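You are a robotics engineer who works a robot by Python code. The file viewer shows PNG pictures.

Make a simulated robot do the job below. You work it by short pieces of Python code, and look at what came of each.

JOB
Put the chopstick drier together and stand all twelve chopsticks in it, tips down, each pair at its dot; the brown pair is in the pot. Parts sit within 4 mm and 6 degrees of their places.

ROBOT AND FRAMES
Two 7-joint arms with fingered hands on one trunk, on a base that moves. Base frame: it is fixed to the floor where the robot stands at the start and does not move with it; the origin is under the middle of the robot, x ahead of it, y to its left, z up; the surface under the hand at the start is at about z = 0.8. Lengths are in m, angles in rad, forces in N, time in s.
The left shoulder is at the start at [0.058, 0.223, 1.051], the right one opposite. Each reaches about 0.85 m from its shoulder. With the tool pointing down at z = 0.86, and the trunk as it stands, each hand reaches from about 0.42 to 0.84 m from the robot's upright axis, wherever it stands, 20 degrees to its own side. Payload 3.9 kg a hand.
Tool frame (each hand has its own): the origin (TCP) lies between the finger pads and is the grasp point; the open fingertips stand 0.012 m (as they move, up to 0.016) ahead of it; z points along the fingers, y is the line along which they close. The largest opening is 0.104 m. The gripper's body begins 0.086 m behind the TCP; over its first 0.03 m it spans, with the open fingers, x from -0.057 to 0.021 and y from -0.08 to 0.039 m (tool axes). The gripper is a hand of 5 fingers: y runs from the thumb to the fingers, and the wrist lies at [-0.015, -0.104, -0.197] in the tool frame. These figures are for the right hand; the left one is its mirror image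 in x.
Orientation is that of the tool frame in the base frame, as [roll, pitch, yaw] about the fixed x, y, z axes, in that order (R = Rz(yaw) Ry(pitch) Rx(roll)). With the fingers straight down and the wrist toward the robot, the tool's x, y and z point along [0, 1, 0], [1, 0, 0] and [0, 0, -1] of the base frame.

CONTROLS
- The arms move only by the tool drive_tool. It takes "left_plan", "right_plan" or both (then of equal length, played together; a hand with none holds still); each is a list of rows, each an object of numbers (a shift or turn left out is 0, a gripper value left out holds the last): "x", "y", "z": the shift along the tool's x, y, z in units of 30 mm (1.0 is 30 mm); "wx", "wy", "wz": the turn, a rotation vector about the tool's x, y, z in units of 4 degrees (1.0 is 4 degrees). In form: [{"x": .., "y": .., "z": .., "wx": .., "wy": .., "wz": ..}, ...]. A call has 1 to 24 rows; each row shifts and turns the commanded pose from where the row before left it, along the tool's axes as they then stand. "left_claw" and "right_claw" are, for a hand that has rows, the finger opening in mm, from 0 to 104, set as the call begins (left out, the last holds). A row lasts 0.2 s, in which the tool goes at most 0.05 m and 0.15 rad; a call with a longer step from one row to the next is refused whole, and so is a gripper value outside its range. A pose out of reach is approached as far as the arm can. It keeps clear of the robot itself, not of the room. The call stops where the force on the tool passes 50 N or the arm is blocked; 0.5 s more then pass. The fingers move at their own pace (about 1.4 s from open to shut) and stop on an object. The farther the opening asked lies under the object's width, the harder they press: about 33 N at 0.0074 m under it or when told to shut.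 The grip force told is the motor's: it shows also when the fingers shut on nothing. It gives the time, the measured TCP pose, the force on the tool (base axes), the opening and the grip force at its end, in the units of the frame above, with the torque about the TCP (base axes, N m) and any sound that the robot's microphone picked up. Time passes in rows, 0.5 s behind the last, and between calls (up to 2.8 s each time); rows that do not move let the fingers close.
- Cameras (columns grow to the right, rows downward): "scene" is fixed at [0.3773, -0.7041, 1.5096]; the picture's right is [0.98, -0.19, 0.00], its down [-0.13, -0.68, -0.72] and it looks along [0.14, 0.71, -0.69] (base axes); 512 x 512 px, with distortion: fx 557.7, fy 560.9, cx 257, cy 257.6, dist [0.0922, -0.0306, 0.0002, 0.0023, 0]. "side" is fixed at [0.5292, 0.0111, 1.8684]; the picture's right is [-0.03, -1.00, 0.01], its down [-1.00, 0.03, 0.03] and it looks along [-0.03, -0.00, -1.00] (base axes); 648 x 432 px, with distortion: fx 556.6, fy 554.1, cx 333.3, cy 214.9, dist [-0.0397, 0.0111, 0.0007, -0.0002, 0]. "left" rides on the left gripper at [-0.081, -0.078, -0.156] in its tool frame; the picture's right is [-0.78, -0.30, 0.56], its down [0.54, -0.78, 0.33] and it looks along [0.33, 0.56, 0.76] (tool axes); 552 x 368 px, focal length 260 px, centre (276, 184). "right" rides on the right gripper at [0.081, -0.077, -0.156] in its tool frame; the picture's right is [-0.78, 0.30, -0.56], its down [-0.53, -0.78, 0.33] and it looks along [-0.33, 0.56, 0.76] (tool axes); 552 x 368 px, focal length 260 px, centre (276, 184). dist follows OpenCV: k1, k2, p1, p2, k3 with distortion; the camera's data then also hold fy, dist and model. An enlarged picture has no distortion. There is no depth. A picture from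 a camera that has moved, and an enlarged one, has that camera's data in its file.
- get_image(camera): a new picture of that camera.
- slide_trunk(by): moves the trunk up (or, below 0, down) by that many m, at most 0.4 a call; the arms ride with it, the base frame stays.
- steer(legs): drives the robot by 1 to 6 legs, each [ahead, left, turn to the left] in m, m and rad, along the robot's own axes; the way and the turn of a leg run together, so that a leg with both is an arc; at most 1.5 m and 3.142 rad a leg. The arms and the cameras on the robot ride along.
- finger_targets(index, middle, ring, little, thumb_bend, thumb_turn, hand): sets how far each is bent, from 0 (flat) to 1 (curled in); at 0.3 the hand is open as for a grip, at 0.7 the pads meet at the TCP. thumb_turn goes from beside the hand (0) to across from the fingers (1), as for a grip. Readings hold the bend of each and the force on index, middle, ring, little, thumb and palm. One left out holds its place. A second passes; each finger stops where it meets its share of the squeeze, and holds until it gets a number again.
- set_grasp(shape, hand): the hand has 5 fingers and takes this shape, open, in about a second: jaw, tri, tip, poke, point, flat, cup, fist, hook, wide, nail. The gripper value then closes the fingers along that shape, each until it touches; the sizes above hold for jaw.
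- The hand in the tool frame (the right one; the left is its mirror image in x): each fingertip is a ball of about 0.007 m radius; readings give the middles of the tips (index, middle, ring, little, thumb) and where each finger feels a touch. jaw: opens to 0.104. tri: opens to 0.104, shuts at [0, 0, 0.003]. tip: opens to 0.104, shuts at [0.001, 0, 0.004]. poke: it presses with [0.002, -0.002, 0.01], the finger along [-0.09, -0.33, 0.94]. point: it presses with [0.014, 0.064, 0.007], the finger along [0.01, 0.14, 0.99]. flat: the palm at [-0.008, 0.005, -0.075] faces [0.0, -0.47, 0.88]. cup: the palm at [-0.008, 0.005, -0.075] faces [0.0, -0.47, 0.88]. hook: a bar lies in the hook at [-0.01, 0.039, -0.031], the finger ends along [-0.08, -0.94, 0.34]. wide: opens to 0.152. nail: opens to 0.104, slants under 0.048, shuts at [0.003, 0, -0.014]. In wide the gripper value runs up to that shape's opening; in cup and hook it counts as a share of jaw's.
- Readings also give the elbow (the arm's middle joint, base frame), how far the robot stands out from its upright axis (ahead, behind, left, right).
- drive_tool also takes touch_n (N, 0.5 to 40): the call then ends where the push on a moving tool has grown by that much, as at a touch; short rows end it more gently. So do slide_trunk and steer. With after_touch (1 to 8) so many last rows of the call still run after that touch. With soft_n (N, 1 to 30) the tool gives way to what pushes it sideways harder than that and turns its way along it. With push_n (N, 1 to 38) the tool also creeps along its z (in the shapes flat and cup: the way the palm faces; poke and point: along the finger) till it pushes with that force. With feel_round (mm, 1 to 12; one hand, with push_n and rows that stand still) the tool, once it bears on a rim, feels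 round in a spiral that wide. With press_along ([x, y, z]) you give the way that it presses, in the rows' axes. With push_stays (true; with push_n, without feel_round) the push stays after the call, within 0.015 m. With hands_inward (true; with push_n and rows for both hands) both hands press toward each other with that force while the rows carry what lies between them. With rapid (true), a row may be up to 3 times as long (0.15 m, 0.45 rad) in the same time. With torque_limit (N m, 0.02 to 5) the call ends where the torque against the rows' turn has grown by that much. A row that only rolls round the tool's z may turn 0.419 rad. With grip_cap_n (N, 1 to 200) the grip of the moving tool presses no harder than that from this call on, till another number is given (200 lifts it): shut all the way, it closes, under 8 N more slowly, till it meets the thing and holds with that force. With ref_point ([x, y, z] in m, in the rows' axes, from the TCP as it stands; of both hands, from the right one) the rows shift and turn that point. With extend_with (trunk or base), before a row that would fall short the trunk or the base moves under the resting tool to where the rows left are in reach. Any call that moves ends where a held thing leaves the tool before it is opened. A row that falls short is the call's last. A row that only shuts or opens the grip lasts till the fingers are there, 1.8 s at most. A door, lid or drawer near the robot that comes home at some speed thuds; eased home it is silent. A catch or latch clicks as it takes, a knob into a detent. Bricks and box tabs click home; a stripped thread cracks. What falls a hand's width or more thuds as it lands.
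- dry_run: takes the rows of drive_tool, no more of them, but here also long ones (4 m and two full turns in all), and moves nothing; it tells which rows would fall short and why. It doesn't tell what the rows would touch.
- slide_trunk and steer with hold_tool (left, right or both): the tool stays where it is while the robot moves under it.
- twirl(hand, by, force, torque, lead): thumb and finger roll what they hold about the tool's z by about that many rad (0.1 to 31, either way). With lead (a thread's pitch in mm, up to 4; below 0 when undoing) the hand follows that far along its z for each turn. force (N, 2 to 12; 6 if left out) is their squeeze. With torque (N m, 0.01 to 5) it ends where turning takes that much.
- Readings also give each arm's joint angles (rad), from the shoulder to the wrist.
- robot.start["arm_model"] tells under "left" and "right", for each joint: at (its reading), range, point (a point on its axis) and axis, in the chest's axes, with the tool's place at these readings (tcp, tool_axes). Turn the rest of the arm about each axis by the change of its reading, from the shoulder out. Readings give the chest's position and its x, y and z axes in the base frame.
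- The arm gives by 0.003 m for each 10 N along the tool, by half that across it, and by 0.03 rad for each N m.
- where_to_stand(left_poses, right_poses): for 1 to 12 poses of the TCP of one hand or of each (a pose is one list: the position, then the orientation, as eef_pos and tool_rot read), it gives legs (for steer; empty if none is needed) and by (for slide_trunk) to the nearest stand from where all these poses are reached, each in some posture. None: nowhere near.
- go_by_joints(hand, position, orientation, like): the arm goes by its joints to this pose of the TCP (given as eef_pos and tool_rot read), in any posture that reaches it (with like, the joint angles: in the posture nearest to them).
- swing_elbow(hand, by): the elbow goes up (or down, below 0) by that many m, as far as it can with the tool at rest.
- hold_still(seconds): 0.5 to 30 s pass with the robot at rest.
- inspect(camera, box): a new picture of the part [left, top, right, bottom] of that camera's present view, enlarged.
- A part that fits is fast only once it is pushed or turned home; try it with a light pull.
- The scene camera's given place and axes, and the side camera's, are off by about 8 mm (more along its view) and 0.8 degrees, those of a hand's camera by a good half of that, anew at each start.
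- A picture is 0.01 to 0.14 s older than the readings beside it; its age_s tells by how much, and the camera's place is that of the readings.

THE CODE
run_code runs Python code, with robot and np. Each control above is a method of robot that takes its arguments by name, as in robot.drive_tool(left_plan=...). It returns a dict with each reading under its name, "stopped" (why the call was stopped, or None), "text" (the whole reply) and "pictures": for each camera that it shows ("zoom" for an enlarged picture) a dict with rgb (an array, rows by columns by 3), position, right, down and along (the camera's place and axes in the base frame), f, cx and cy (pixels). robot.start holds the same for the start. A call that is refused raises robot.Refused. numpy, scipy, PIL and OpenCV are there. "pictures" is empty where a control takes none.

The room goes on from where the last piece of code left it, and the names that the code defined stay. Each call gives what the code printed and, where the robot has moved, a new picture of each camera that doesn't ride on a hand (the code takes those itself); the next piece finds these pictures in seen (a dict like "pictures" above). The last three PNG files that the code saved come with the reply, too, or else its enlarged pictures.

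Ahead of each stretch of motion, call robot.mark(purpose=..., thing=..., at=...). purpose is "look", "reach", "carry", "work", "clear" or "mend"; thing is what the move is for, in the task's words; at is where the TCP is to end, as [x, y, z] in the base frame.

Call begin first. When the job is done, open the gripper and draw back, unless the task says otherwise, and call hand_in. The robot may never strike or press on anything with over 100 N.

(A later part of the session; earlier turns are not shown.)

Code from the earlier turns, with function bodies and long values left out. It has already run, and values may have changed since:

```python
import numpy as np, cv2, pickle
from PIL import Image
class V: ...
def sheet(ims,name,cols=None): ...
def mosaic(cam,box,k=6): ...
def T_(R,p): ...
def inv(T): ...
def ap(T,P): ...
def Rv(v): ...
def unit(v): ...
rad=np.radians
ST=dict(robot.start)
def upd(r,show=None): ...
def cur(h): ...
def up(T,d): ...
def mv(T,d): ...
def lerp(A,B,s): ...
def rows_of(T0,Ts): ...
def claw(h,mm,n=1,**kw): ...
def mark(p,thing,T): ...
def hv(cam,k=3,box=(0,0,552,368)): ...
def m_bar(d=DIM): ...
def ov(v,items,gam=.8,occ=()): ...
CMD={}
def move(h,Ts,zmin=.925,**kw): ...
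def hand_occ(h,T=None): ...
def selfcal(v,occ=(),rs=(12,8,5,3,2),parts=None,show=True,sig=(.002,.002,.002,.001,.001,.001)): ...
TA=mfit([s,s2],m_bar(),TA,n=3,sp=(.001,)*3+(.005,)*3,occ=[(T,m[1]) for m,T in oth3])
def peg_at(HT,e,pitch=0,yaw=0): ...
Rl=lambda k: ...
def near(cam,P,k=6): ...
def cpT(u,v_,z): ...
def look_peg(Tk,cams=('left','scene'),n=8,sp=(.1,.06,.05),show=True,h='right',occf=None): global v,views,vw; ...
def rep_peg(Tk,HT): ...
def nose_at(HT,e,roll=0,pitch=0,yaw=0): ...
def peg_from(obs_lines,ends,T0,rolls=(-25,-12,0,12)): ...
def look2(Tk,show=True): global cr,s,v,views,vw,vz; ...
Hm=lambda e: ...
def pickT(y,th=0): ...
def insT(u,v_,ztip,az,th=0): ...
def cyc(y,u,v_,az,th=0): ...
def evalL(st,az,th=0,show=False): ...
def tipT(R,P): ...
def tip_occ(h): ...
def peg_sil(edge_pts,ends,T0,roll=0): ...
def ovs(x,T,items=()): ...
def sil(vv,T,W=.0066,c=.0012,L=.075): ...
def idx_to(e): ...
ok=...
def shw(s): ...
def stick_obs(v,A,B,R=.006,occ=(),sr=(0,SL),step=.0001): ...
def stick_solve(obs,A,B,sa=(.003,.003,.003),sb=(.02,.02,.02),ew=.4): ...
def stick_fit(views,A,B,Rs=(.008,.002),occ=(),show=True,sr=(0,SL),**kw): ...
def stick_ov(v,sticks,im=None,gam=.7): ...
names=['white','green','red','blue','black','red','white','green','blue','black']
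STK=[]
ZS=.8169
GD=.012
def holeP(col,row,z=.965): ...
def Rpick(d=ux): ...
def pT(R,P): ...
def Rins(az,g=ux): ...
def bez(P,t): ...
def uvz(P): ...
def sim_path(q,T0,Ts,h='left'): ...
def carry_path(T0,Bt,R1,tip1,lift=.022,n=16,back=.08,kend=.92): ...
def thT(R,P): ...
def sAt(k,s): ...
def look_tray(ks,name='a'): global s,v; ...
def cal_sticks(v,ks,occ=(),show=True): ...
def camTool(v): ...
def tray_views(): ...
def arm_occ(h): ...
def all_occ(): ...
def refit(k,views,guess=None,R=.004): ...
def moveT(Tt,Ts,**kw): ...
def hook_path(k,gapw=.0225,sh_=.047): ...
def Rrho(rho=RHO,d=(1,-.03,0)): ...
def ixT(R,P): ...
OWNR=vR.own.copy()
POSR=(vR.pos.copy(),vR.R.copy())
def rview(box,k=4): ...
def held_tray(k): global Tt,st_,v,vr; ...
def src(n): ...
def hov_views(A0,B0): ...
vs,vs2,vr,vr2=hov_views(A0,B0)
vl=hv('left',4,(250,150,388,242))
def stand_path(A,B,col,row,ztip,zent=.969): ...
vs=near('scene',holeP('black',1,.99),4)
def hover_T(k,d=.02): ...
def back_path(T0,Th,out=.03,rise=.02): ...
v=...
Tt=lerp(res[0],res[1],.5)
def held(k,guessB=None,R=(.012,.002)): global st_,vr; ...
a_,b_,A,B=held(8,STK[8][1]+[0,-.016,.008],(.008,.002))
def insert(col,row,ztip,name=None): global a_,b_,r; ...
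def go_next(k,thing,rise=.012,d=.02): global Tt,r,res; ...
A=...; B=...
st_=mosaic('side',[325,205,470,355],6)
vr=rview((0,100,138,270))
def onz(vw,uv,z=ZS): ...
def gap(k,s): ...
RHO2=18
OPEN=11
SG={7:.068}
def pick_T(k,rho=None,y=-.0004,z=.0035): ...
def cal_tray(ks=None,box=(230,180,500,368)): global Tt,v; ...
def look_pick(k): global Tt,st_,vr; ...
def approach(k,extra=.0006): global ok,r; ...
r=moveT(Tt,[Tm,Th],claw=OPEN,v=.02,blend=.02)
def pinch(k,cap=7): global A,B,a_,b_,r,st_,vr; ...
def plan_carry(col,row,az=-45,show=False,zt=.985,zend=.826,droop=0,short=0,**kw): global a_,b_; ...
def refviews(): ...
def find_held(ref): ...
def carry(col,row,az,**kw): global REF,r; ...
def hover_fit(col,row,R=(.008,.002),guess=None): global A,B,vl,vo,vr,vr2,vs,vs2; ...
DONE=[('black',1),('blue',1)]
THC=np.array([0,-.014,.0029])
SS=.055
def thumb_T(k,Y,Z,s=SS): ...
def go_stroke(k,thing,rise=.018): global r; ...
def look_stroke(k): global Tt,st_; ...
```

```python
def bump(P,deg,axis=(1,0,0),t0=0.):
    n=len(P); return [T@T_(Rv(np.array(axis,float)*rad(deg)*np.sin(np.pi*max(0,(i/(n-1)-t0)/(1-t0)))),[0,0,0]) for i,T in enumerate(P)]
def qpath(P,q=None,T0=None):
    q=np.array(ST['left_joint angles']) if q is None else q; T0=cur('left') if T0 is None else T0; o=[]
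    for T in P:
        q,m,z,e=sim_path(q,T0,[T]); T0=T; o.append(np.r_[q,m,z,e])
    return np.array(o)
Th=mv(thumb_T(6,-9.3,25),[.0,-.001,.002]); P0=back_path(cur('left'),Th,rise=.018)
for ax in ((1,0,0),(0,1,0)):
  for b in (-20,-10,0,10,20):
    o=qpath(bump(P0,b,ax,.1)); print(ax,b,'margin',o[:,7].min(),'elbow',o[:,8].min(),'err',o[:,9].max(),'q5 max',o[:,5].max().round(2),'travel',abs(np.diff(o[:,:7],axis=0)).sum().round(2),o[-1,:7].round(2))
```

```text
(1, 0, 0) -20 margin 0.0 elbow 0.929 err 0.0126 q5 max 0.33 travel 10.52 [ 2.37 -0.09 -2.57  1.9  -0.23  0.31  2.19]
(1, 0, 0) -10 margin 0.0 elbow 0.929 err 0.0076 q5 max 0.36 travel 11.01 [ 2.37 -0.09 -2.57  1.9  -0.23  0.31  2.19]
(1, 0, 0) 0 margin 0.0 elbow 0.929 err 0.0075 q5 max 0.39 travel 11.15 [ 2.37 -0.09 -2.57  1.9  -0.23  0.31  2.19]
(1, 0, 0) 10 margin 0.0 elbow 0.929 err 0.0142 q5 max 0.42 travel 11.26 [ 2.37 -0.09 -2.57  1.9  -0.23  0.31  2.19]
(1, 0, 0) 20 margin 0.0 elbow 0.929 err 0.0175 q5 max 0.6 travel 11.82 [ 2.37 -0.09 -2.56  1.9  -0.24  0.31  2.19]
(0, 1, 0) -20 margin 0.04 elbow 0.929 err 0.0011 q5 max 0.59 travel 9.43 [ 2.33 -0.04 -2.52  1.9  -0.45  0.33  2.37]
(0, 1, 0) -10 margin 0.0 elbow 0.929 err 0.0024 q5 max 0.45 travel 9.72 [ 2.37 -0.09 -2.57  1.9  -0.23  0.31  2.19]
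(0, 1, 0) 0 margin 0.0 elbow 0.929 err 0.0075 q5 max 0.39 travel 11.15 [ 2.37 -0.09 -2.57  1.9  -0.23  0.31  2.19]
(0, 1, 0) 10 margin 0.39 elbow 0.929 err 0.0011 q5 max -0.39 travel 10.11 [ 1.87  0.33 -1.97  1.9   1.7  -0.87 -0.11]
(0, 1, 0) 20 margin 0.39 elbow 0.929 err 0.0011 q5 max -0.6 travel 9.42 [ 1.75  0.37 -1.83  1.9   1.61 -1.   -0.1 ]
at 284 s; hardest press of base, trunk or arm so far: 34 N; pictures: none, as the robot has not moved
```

```python
def best_bump(P0,opts=(0,10,20,30),t0=.1):
    c=[]
    for b in opts:
        P=bump(P0,b,(0,1,0),t0); o=qpath(P)
        if o[:,7].min()>.15 and o[:,8].min()>.92 and o[:,9].max()<.002 and o[:,5].max()<-.4: c.append((abs(np.diff(o[:,:7],axis=0)).sum(),b,P,o))
    c.sort(key=lambda x:x[0]); t,b,P,o=c[0]; print('bump',b,'margin',o[:,7].min(),'elbow',o[:,8].min(),'q5',o[:,5].max().round(2),o[-1,:7].round(2)); return P
def go_stroke(k,thing,rise=.018):
    global r
    Th=mv(thumb_T(k,-9.3,25),[.0,-.001,.002]); P=best_bump(back_path(cur('left'),Th,rise=rise),(0,10,20))
    mark('clear',thing,P[0]); claw('left',OPEN)
    mark('reach',names[k]+' chopstick',Th)
    r=move('left',P,blend=.015,zmin=.92)
    look_stroke(k)
go_stroke(6,'green chopstick')
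```

```text
bump 20 margin 0.39 elbow 0.929 q5 -0.6 [ 1.75  0.37 -1.83  1.9   1.61 -1.   -0.1 ]
t=285.8 left p=[0.7144, -0.0889, 1.0238] F=[0.8, 1.2, 0.6] M=[-0.01, 0.03, 0.01] open=0.01 grip=0.1 ff=[0.0, 0.0, 0.0, 0.1, 0.1, 0.1] q=[1.06, -0.01, -0.61, 1.04, -0.56, -0.65, 2.56]
t=292.2 left p=[0.2873, -0.1249, 0.8412] F=[0.2, 0.3, 0.3] M=[0.03, -0.02, -0.04] open=0.01 grip=0.0 ff=[0.0, 0.0, 0.0, 0.1, 0.0, 0.1] q=[1.74, 0.38, -1.83, 1.91, 1.59, -1.0, -0.09]
  rows 27 err mm [-0.1  0.5 -1.1] deg [ 0.53 -0.25 -0.19] meas-cmd [-0.1  0.5 -1.1]
  elbow [0.2702, 0.2068, 1.1333] pred dq [-0.01  0.   -0.01  0.01 -0.02 -0.    0.01]
cal [ 0.2  0.8  0.5  0.5 -1.  -0.7] [0.92, 1.06, 1.08, 0.9, 1.06, 0.98] [ 0.3  0.3  0.1 -0.   0.   0.  -0.2 -0.2 -0.1 -0.1 -0.1  0.  -0.1 -0.2 -0.   0.4  0.4  0.1]
true-reading mm [-1.63 -0.24 -0.88]
cal [ 0.2  0.8  0.5  0.4 -1.  -0.7] [0.92, 1.06, 1.08, 0.9, 1.06, 0.98] [ 0.3  0.3  0.1 -0.   0.  -0.  -0.2 -0.2 -0.1 -0.1 -0.1  0.  -0.1 -0.2 -0.   0.4  0.4  0.1]
true-reading mm [-1.59 -0.24 -0.88]
thumb off target [-1.7 -0.8 16.4] [[-0.5, 12.1, 4.0], [0.2, -13.2, 2.6]]
at 292 s; hardest press of base, trunk or arm so far: 34 N; pictures: scene, side, a.png, b.png
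```

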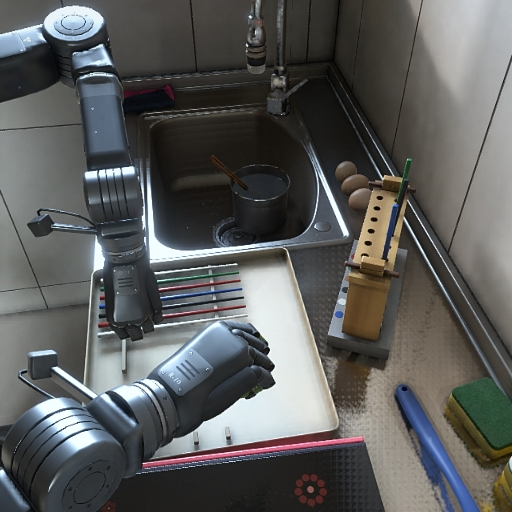

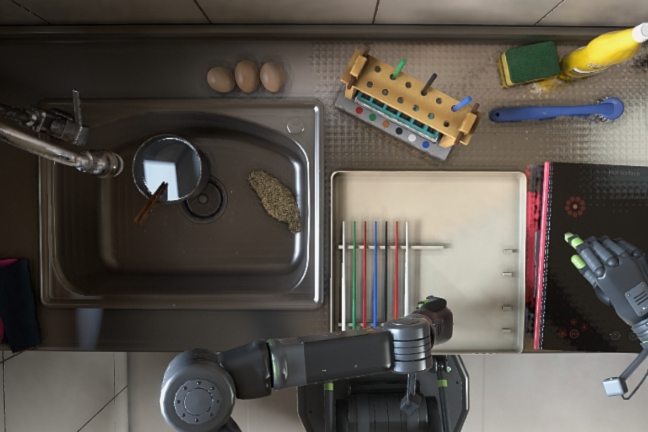

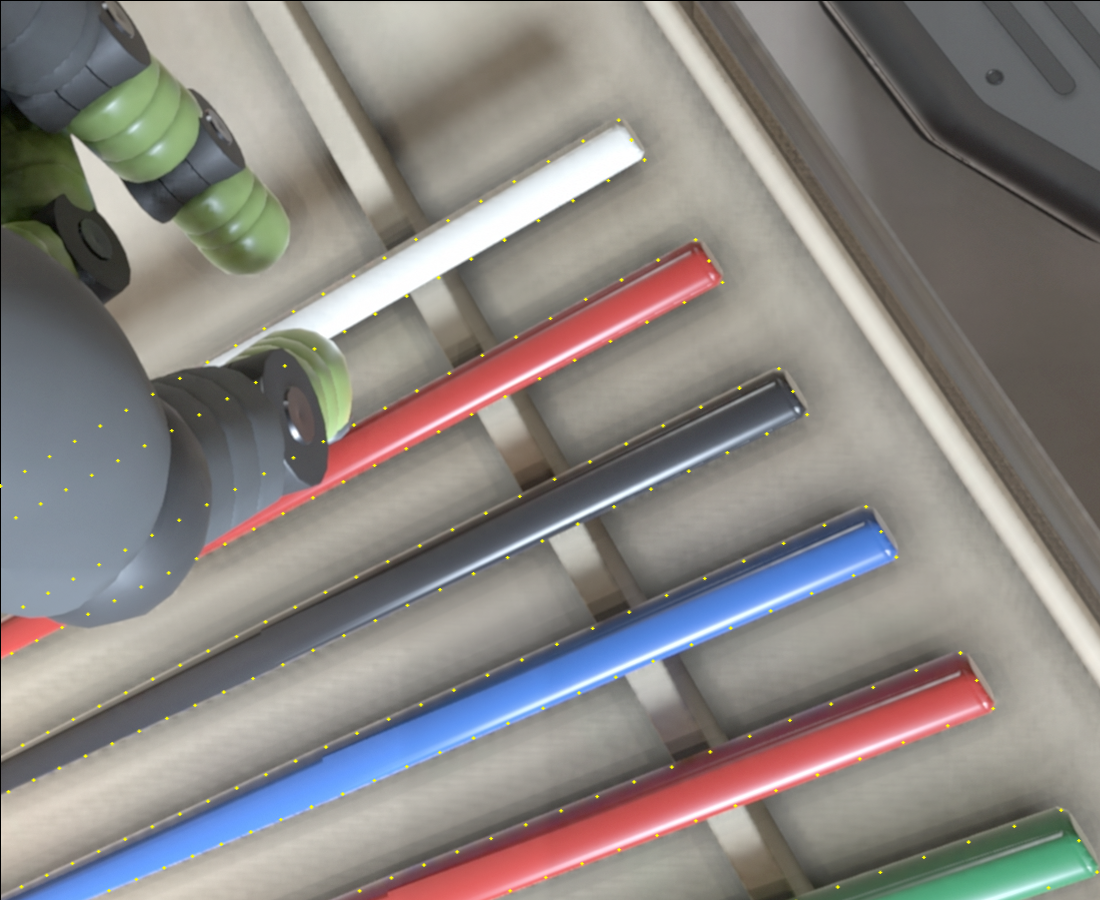

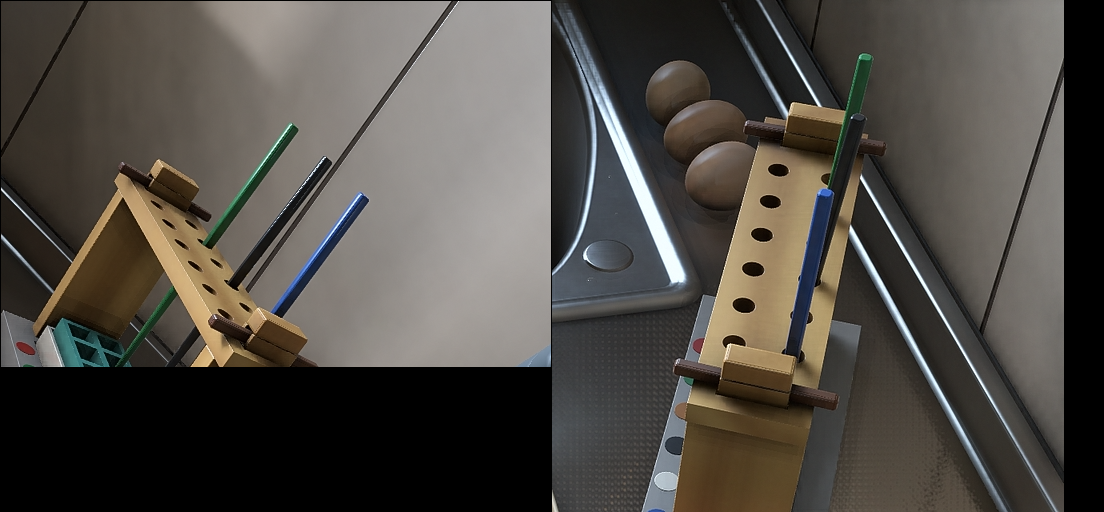

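```python
THC=np.array([0,-.0134,.0027])
def play_true(Tt,Ts,**kw):
    D=inv(Tt)@Ts[-1]; c0=CMD['left'].copy()
    r=upd(robot.drive_tool(left_plan=rows_of(Tt,Ts),**kw),'left')
    CMD['left']=cur('left').copy() if r.get('stopped') else c0@D
    return r
def stroke_rows(k,Tt,y1=3.5,dz=0.,shift=6.3):
    f=lambda Y,Z,s=SS: thumb_T(k,Y,Z+dz,s); a=f(-9.3,8.6)
    Ts=[lerp(Tt,a,x) for x in (.3,.65,.9,1.)]+[f(-8.5,8.7),f(-5.5,9.7),f(-2,10.3),f(y1-2,10.4),f(y1,10.4),f(y1+.3,11.5),f(y1+.3,16),f(y1-.5,19.5,SS-.005)]
    h=mv(hover_T(k,.014),.001*shift*unit(np.cross(STK[k][1]-STK[k][0],[0,0,1])))
    e=Ts[-1]; Ts+=[up(lerp(e,h,x),z) for x,z in ((.25,.002),(.6,.002),(.88,.001),(1,0))]
    return Ts
def stroke(k,**kw):
    global r
    Ts=stroke_rows(k,Tt,**kw); mark('work',names[k]+' chopstick',Ts[8])
    r=play_true(Tt,Ts)
    after_stroke(k)
def after_stroke(k,sh=.0063):
    global Tt,st_,vr
    res=[cal_tray(list(range(k)) or [0]) for i in range(2)]; Tt=lerp(res[0],res[1],.5)
    st_=mosaic('side',[325,205,470,355],6); vr=rview((0,100,138,270))
    A0,B0=STK[k]; old=(A0.copy(),B0.copy())
    refit(k,[st_,vr,v],guess=(A0+[0,-sh,0],B0+[0,-sh*.6,0]),R=.008)
    print('moved mm',((STK[k][0]-old[0])*1000).round(1),((STK[k][1]-old[1])*1000).round(1),'gap',round(gap(k,GD)*1000,1) if k else None,'stick in tool',(ap(inv(Tt),sAt(k,GD))*1000).round(1))
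    S_=[STK[j] for j in range(k+1)]
    Image.fromarray(stick_ov(v,S_)[:800,:1000]).save('a.png'); sheet([stick_ov(st_,S_),stick_ov(vr,S_)],'b')
for T in stroke_rows(6,Tt): print(((ap(T,THC)-sAt(6,SS))*1000).round(1),end=' ')
stroke(6)
```

```text
[-0.9  8.3 20.6] [-0.3  8.8 14.8] [ 0.1  9.2 10.7] [0.3 9.3 9. ] [0.3 8.5 9.1] [ 0.2  5.5 10.1] [ 0.1  2.  10.7] [-0.  -1.5 10.8] [-0.1 -3.5 10.8] [-0.1 -3.8 11.9] [-0.1 -3.8 16.4] [-5.1 -2.9 19.9] [-14.5  -1.4  21.4] [-27.8   0.5  20.8] [-38.4   2.1  19.2] [-42.9   2.8  18. ] t=295.7 left p=[0.2445, -0.1303, 0.8342] F=[-0.3, 0.0, -0.2] M=[0.0, 0.04, -0.02] open=0.01 grip=0.1 ff=[0.0, 0.0, 0.0, 0.0, 0.0, 0.0] q=[1.75, 0.37, -1.87, 2.04, 1.5, -0.96, 0.08]
cal [ 0.2 -0.9  0.7 -2.   0.5  0.7] [0.83, 1.03, 0.88, 0.99] [-0.2  0.8 -0.   0.   0.  -0.1  0.4 -0.1  0.6  0.1 -0.1 -0.2]
true-reading mm [ 4.7  -0.09 -2.06]
cal [ 0.2 -0.9  0.7 -2.1  0.6  0.7] [0.83, 1.03, 0.88, 0.99] [-0.2  0.8  0.1  0.   0.  -0.   0.4 -0.1 -0.   0.1 -0.1 -0.2]
true-reading mm [ 4.84 -0.1  -2.07]
stick A [ 0.2324 -0.1253  0.817 ] B [ 0.4723 -0.1241  0.8173] [('side', 0.84, 'B', (47, 237)), ('right', 0.92, 'B', (173, 237)), ('left', 0.96, 'A', (2, 18))] res [-0.1  0.2 -0.2 -0.1 -0.1 -0.   0.1  0.2  0.7 -0.1]
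moved mm [-0.2 -7.5  0.6] [-0.1  0.9  0.5] gap 20.1 stick in tool [-5.  -0.2 15.9]
at 296 s; hardest press of base, trunk or arm so far: 34 N; pictures: scene, side, a.png, b.png
```

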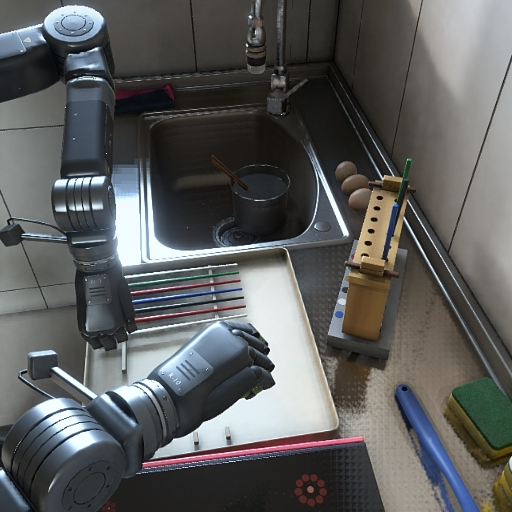

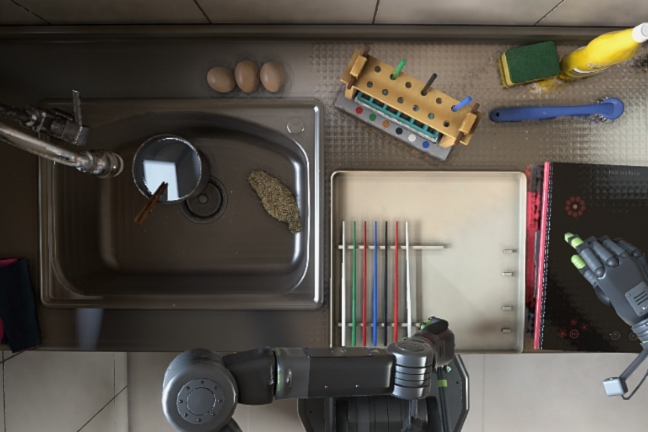

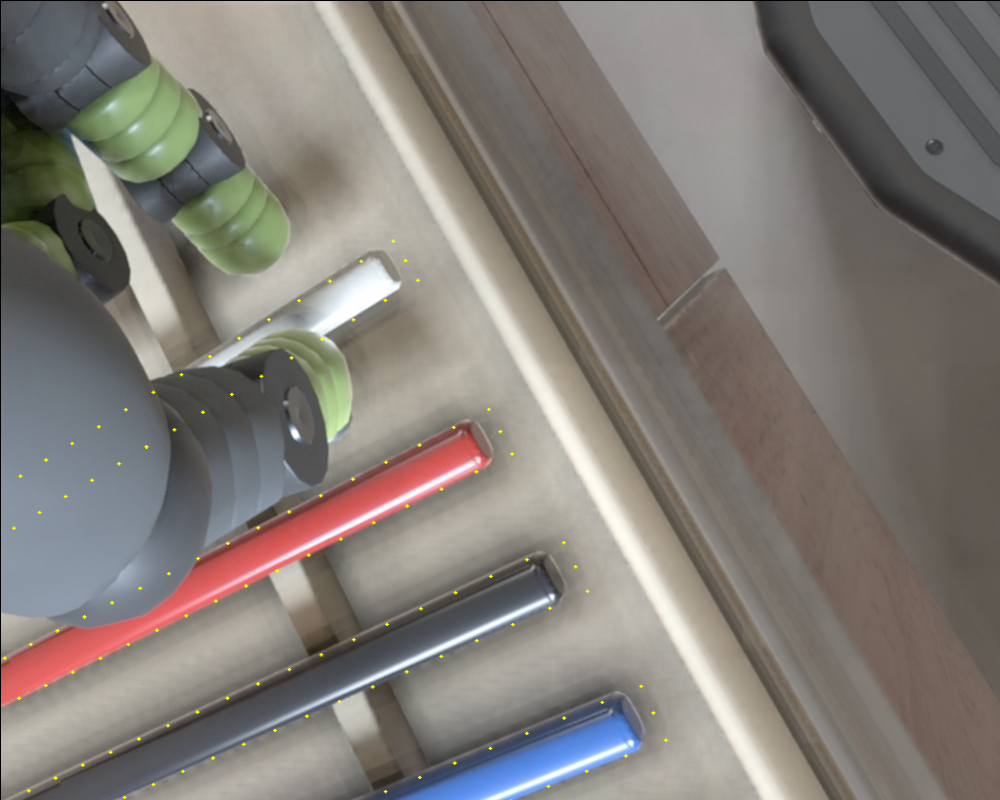

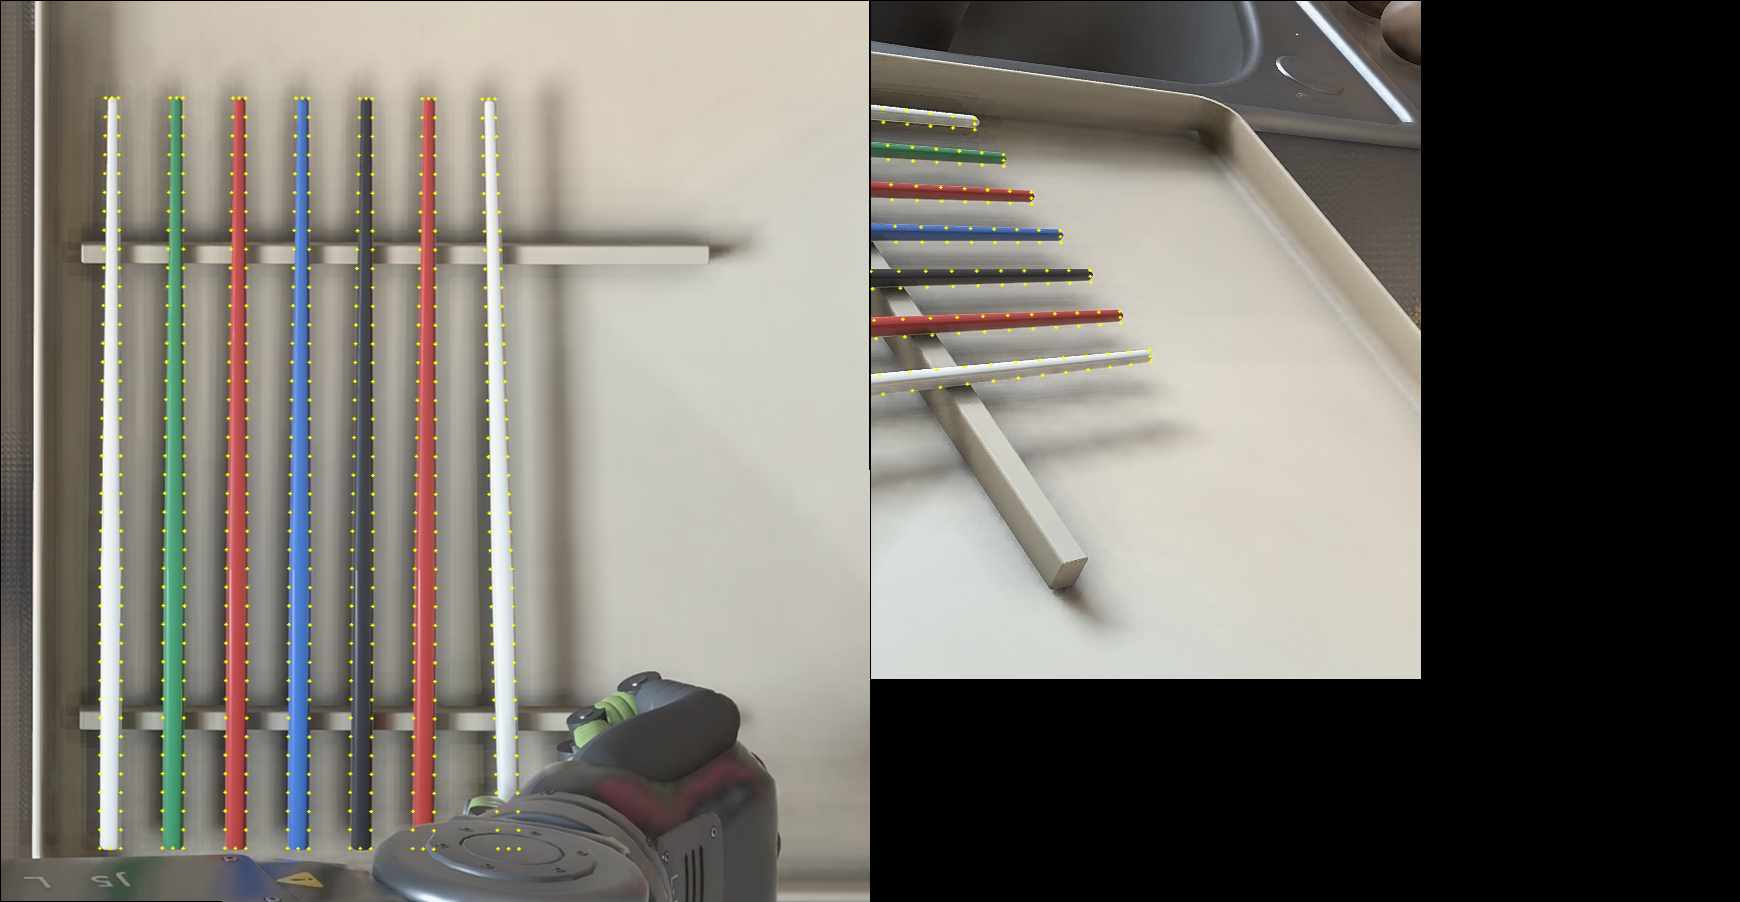

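```python
OWNL=np.array([.3,.9,.6,1.1,-.5,-.9])*.001
def cal_tray(ks=None,box=(230,180,500,368)):
    global v,Tt
    v=hv('left',5,box); v.own=OWNL.copy()
    for it in range(2): cal_sticks(v,ks,[tip_occ('left'),hand_occ('left')],show=it==1)
    Tt=camTool(v); print('true-reading mm',((Tt[:3,3]-cur('left')[:3,3])*1000).round(2))
    return Tt
res=[cal_tray(list(range(6))) for i in range(2)]; Tt=lerp(res[0],res[1],.5)
refit(6,[st_,vr,v],R=.003)
print('stick in tool',(ap(inv(Tt),sAt(6,GD))*1000).round(1))
Image.fromarray(stick_ov(v,[STK[j] for j in range(7)])[:900,:1000]).save('a.png')
```

```text
cal [-0.1 -0.9  0.4 -2.2  0.3  0.2] [0.82, 1.02, 0.93, 1.07] [ 0.   0.8  0.1  0.  -0.  -0.1 -0.1  0.   0.  -0.  -0.  -0.2]
true-reading mm [ 4.6  -0.18 -1.58]
cal [ 0.3 -0.6  1.3 -2.4  0.1 -0.4] [0.86, 1.02, 0.91, 1.06] [ 0.6  0.6  0.1 -0.1 -0.1 -0.   0.4 -0.2 -0.  -0.1 -0.  -0.2]
true-reading mm [ 4.42 -0.24 -0.91]
stick A [ 0.2318 -0.1254  0.8169] B [ 0.4718 -0.1241  0.8174] [('side', 0.85, 'B', (47, 237)), ('right', 0.92, 'B', (173, 237)), ('left', 0.97, 'A', (2, 18))] res [-0.1  0.1 -0.1 -0.1 -0.1  0.2  0.2  0.2 -0.1  0. ]
stick in tool [-5.3  0.1 16.8]
at 296 s; hardest press of base, trunk or arm so far: 34 N; pictures: a.png
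```

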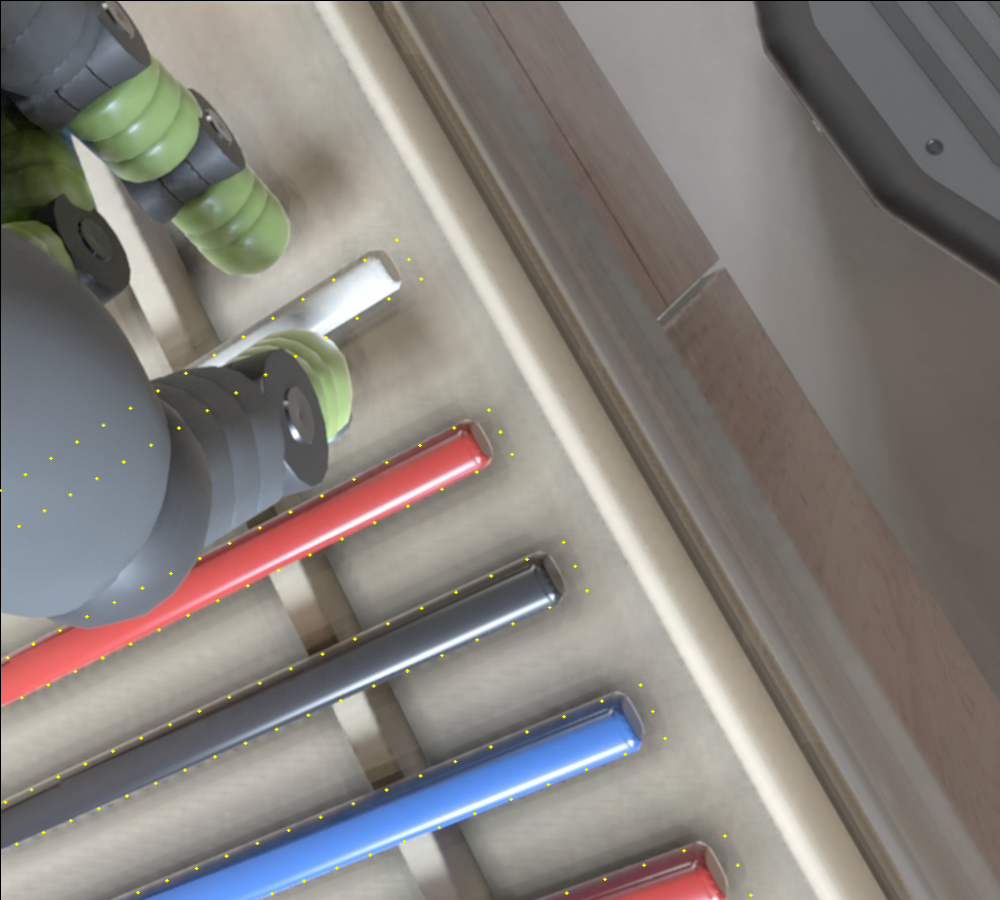

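```python
o_=v.own.copy(); v.own=np.zeros(6); print('pic-reading',((camTool(v)[:3,3]-cur('left')[:3,3])*1000).round(2),'cmd-reading',((CMD['left'][:3,3]-cur('left')[:3,3])*1000).round(2)); v.own=o_
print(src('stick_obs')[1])
for j in range(2,7):
    o=stick_obs(v,*STK[j],.003,[tip_occ('left'),hand_occ('left')],sr=(0,.09)); print(j,None if o is None else (round(o['q'],2),o['ends'],v.proj(STK[j][0]).round(1)))
```

```text
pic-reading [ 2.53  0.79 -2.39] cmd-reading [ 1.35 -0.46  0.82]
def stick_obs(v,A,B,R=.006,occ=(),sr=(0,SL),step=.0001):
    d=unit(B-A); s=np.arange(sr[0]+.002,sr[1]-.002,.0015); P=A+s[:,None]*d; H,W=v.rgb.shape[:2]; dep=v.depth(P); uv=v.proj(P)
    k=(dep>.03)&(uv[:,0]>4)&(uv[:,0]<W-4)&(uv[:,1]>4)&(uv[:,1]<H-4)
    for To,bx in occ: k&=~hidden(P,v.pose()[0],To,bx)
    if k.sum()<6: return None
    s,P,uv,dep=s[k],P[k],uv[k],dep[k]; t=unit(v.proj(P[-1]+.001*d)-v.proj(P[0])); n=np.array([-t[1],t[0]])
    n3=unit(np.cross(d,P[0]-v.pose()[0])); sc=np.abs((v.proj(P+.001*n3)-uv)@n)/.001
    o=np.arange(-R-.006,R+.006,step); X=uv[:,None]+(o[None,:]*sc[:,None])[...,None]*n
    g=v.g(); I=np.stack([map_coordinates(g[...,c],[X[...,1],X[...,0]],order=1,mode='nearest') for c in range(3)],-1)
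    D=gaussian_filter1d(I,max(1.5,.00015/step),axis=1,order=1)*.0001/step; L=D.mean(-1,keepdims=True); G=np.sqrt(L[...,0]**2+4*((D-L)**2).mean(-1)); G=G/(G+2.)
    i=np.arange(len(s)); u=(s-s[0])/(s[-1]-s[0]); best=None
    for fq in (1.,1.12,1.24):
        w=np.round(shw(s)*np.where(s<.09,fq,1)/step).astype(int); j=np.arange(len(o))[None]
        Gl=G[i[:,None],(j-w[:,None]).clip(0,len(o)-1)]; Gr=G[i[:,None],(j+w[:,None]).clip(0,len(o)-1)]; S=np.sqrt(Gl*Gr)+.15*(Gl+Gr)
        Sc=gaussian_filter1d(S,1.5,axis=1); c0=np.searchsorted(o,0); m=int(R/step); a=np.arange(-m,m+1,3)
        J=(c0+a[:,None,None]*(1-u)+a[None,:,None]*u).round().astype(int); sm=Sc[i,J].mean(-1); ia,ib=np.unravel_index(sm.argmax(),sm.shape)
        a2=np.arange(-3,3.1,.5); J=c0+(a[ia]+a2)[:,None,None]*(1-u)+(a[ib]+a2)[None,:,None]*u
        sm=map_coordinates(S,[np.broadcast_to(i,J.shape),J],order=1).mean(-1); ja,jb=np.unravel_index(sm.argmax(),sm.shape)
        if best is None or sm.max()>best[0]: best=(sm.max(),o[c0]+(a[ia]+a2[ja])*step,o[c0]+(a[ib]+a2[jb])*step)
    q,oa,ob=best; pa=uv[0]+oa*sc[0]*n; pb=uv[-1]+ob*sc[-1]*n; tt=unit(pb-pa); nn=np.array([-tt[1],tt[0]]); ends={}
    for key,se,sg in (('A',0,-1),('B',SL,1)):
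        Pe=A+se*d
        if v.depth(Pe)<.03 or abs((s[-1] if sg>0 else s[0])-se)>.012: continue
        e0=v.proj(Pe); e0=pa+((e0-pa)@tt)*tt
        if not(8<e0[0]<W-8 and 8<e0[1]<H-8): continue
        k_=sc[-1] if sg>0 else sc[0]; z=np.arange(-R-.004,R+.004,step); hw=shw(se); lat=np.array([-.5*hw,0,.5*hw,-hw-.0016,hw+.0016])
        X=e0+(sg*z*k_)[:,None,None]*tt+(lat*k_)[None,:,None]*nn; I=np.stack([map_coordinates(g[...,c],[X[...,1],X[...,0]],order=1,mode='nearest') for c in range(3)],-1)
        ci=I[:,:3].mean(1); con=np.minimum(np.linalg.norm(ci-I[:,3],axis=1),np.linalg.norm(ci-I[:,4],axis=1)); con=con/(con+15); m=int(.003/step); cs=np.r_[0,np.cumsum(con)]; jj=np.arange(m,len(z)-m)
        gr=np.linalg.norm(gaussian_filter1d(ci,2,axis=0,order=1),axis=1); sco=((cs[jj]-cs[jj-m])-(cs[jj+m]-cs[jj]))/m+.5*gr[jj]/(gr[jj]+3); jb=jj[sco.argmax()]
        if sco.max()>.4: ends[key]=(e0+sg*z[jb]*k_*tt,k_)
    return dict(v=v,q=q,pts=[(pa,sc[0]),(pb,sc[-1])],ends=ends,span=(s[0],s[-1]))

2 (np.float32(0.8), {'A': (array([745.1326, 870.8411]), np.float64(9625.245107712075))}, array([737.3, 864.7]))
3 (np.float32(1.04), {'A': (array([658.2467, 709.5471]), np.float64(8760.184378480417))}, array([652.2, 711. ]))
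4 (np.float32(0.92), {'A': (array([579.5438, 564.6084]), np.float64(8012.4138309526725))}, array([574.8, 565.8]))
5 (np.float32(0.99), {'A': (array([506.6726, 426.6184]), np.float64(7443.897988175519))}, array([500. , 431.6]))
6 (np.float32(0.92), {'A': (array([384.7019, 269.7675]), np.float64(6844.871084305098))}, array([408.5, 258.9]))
at 296 s; hardest press of base, trunk or arm so far: 34 N; pictures: none, as the robot has not moved
```

```python
im=v.rgb.copy()
for j in range(2,7):
    o=stick_obs(v,*STK[j],.003,[tip_occ('left'),hand_occ('left')],sr=(0,.09))
    for p,_ in o['pts']: cv2.circle(im,tuple(int(x) for x in p),3,(255,0,255),-1)
    cv2.circle(im,tuple(int(x) for x in o['ends']['A'][0]),3,(255,255,0),-1)
Image.fromarray(im[200:920,300:900]).resize((1200,1440)).save('a.png')
g=v.g(); print(g.shape,v.rgb.shape,g.dtype)
p0=np.array([460,458.]); t=unit(np.array([506.7,426.6])-p0)
for z in range(0,90,5): p=p0+z*t; print(z,p.round(),g[int(p[1]),int(p[0])].round(),v.rgb[int(p[1]),int(p[0])])
```

```text
(934, 1347, 3) (934, 1347, 3) float32
0 [460. 458.] [225. 125. 126.] [198  61  62]
5 [464. 455.] [223. 124. 123.] [196  60  60]
10 [468. 452.] [219. 118. 116.] [188  53  52]
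15 [472. 450.] [216. 117. 116.] [185  55  54]
20 [477. 447.] [187.  99.  95.] [138  37  34]
25 [481. 444.] [155. 130. 122.] [94 67 60]
30 [485. 441.] [154. 135. 127.] [93 71 62]
35 [489. 438.] [155. 150. 141.] [89 83 74]
40 [493. 436.] [161. 156. 148.] [102  96  85]
45 [497. 433.] [165. 162. 154.] [106 103  93]
50 [501. 430.] [168. 165. 157.] [112 108  97]
55 [506. 427.] [174. 170. 161.] [118 113 102]
60 [510. 425.] [184. 180. 170.] [133 127 113]
65 [514. 422.] [188. 184. 174.] [138 133 119]
70 [518. 419.] [188. 185. 176.] [139 134 121]
75 [522. 416.] [189. 187. 178.] [141 137 124]
80 [526. 413.] [191. 189. 181.] [144 141 129]
85 [531. 411.] [192. 190. 183.] [143 141 130]
at 296 s; hardest press of base, trunk or arm so far: 34 N; pictures: a.png
```

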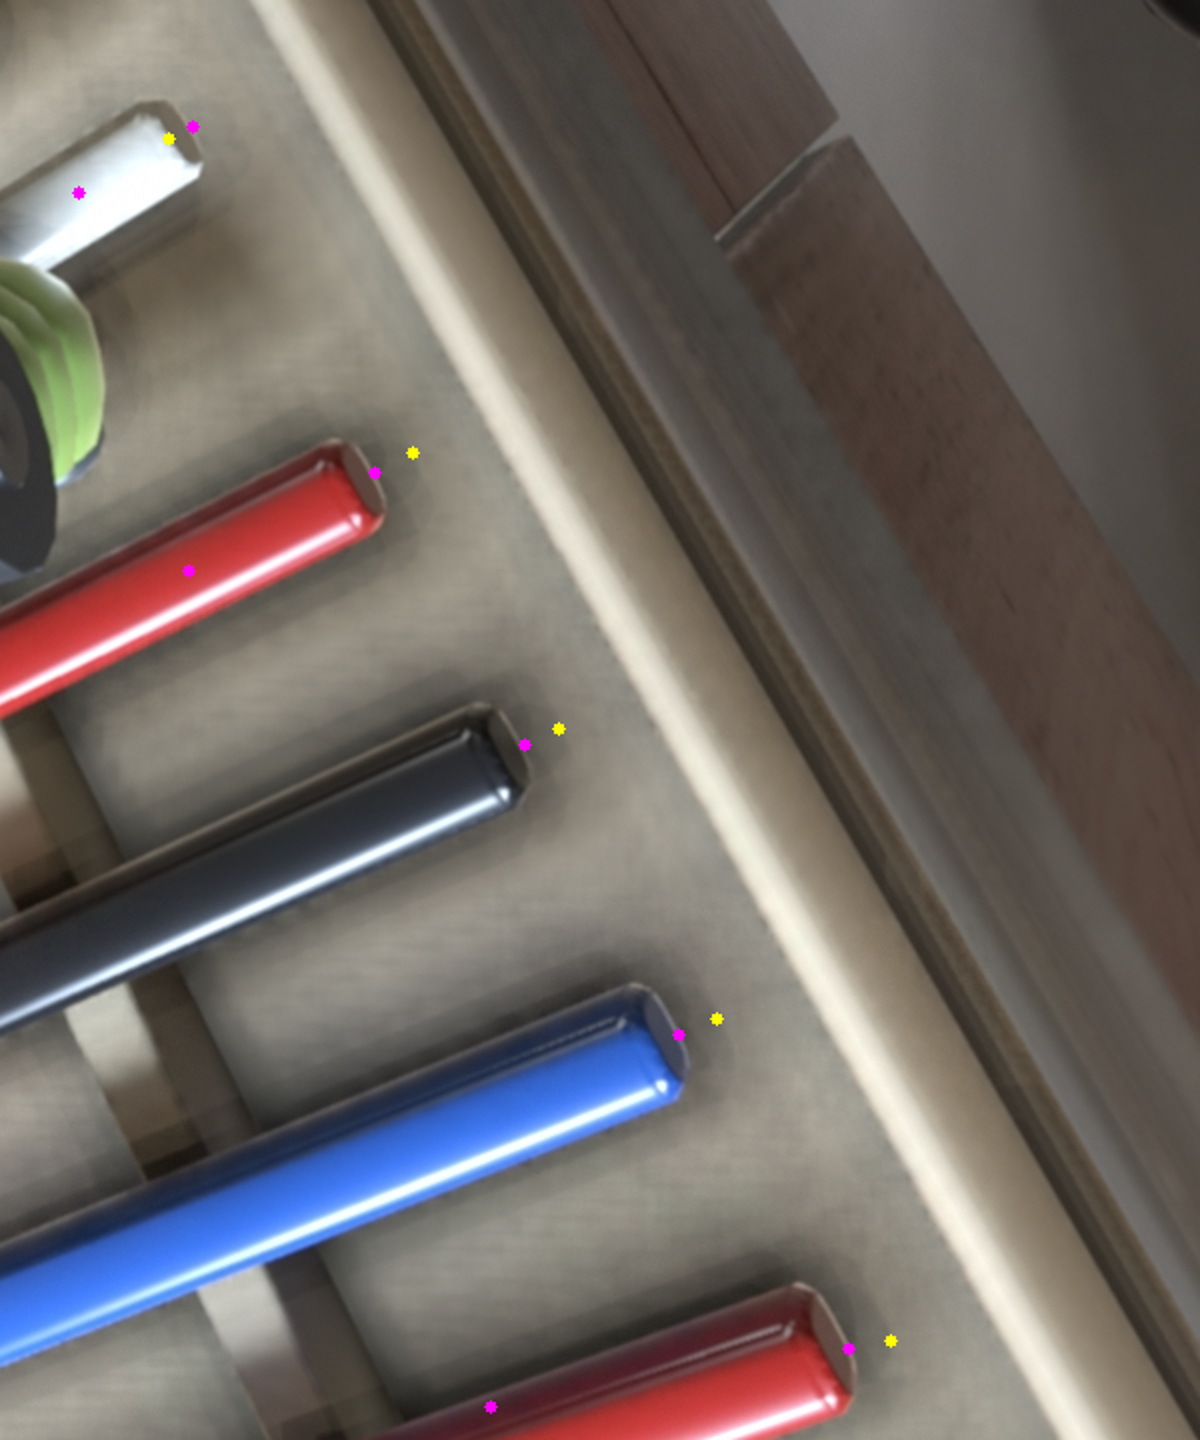

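```python
s_=src('stick_obs')[1].replace("con=con/(con+15)","con=con/(con+(45 if v.cam=='left' else 15))").replace("if sco.max()>.4:","if sco.max()>.35:")
exec(s_)
res=[cal_tray(list(range(6))) for i in range(2)]; Tt=lerp(res[0],res[1],.5)
refit(6,[st_,vr,v],guess=(np.array([.2325,-.1253,ZS]),STK[6][1]),R=.003)
print('stick in tool',(ap(inv(Tt),sAt(6,GD))*1000).round(1))
Image.fromarray(stick_ov(v,[STK[j] for j in range(7)])[:900,:1000]).save('a.png')
```

```text
cal [ 0.3  0.2 -0.2  0.3 -1.3 -0.5] [0.85, 1.02, 0.93, 1.07] [ 0.1  0.8 -0.1  0.  -0.   0.3 -0.1  0.  -0.  -0.1 -0.1 -0. ]
true-reading mm [ 1.4  -0.01 -1.98]
cal [ 0.3  0.3  0.2 -0.1 -1.4 -1.1] [0.88, 1.01, 0.93, 1.07] [ 0.4  0.4  0.3 -0.1 -0.1  0.  -0.1 -0.  -0.4 -0.  -0.   0.1]
true-reading mm [ 1.35 -0.08 -1.25]
stick A [ 0.2324 -0.1254  0.817 ] B [ 0.4723 -0.124   0.8173] [('side', 0.85, 'B', (47, 237)), ('right', 0.92, 'B', (173, 237)), ('left', 0.97, 'A', (2, 18))] res [-0.1  0.2 -0.3 -0.1 -0.1 -0.   0.2  0.2  0.3 -0.1]
stick in tool [-1.6 -0.  16.3]
at 296 s; hardest press of base, trunk or arm so far: 34 N; pictures: a.png
```

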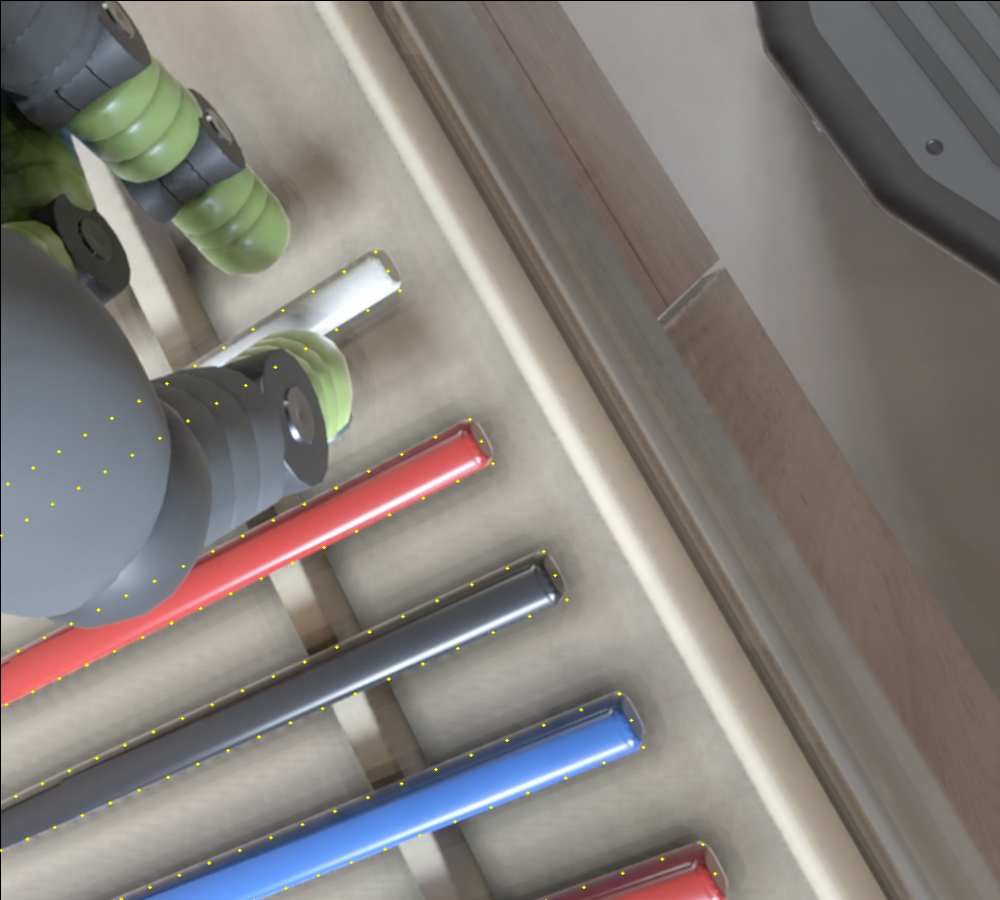

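```python
def pick_T(k,rho=None,y=-.0003,z=.0028):
    R=Rrho(RHO2 if rho is None else rho,STK[k][1]-STK[k][0]); return T_(R,sAt(k,SG.get(k,GD))-R@[0,y,z])
def approach(k,extra=.0003):
    global r,ok
    Tg=pick_T(k); mark('reach',names[k]+' chopstick',Tg)
    r=moveT(Tt,[Tg@T_(np.eye(3),[0,0,extra])],v=.007)
    cal_tray(list(range(k+1))); p=ap(inv(Tt),sAt(k,SG.get(k,GD)))*1000
    print('stick in tool',p.round(1),ST['left_fingertips'][0],r.get('left_touch'))
    ok=abs(p[1])<1.8 and .5<p[2]<4.
    Image.fromarray(stick_ov(v,[STK[j] for j in range(k+1)])[:600,:700]).save('c.png')
approach(6)
if ok: pinch(6,8)
```

```text
t=297.0 left p=[0.2441, -0.128, 0.8214] F=[0.4, -0.9, -0.3] M=[-0.02, -0.01, -0.04] open=0.01 grip=0.0 ff=[0.1, 0.0, 0.0, 0.0, 0.0, 0.0] q=[1.73, 0.36, -1.89, 2.04, 1.44, -0.96, 0.14]
  rows 5 err mm [ 1.1 -1.7  0.4] deg [ 0.03 -0.15  0.06] meas-cmd [-0.3 -1.2 -0.4]
  elbow [0.269, 0.1996, 1.1304] pred dq [-0.   -0.01  0.   -0.   -0.   -0.01  0.01]
cal [-0.2  0.1 -0.4  0.5 -0.  -0.1] [0.94, 0.97, 1.08, 0.88] [-0.  -0.1  0.2  0.3  0.2 -0.5 -0.3 -0.3 -0.6  0.2 -0.   0.2]
true-reading mm [-0.85  0.76 -2.79]
stick in tool [ 1.1 -1.3  2.1] [-0.0005, 0.0121, 0.004] None
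t=298.2 left p=[0.2441, -0.1276, 0.8217] F=[-0.7, 0.3, -0.6] M=[0.01, 0.01, 0.0] open=0.0035 grip=8.0 ff=[6.9, 0.0, 0.1, 0.1, 6.8, 0.1] q=[1.73, 0.36, -1.89, 2.05, 1.44, -0.96, 0.14]
[-0.0021, 0.0082, 0.0043] [0.0001, -0.0098, 0.0038] [[-0.0004, 0.0031, 0.0033], None, None, None, [-0.0006, -0.0033, 0.0029]]
cal [ 0.1  0.1  0.4  0.1  0.  -0.5] [0.94, 0.92, 1.08] [ 0.   0.1  0.   0.4 -0.2  0.1 -0.1 -0.  -0.7]
true-reading mm [-0.63  0.62 -2.3 ]
stick A [ 0.2323 -0.1282  0.8158] B [ 0.4722 -0.1343  0.8142] [('side', 0.4, '', (48, 237)), ('right', 0.61, '', (171, 237))] res [ 0.  -0.   0.1 -0.1 -0. ]
in hand: top [-11.2   2.2   3. ] tip [228.7   9.9   3.3] at x=0 [0.  2.6 3. ] yaw/pitch deg [1.8 0.1]
at 298 s; hardest press of base, trunk or arm so far: 34 N; pictures: scene, side, c.png, a.png, b.png
```

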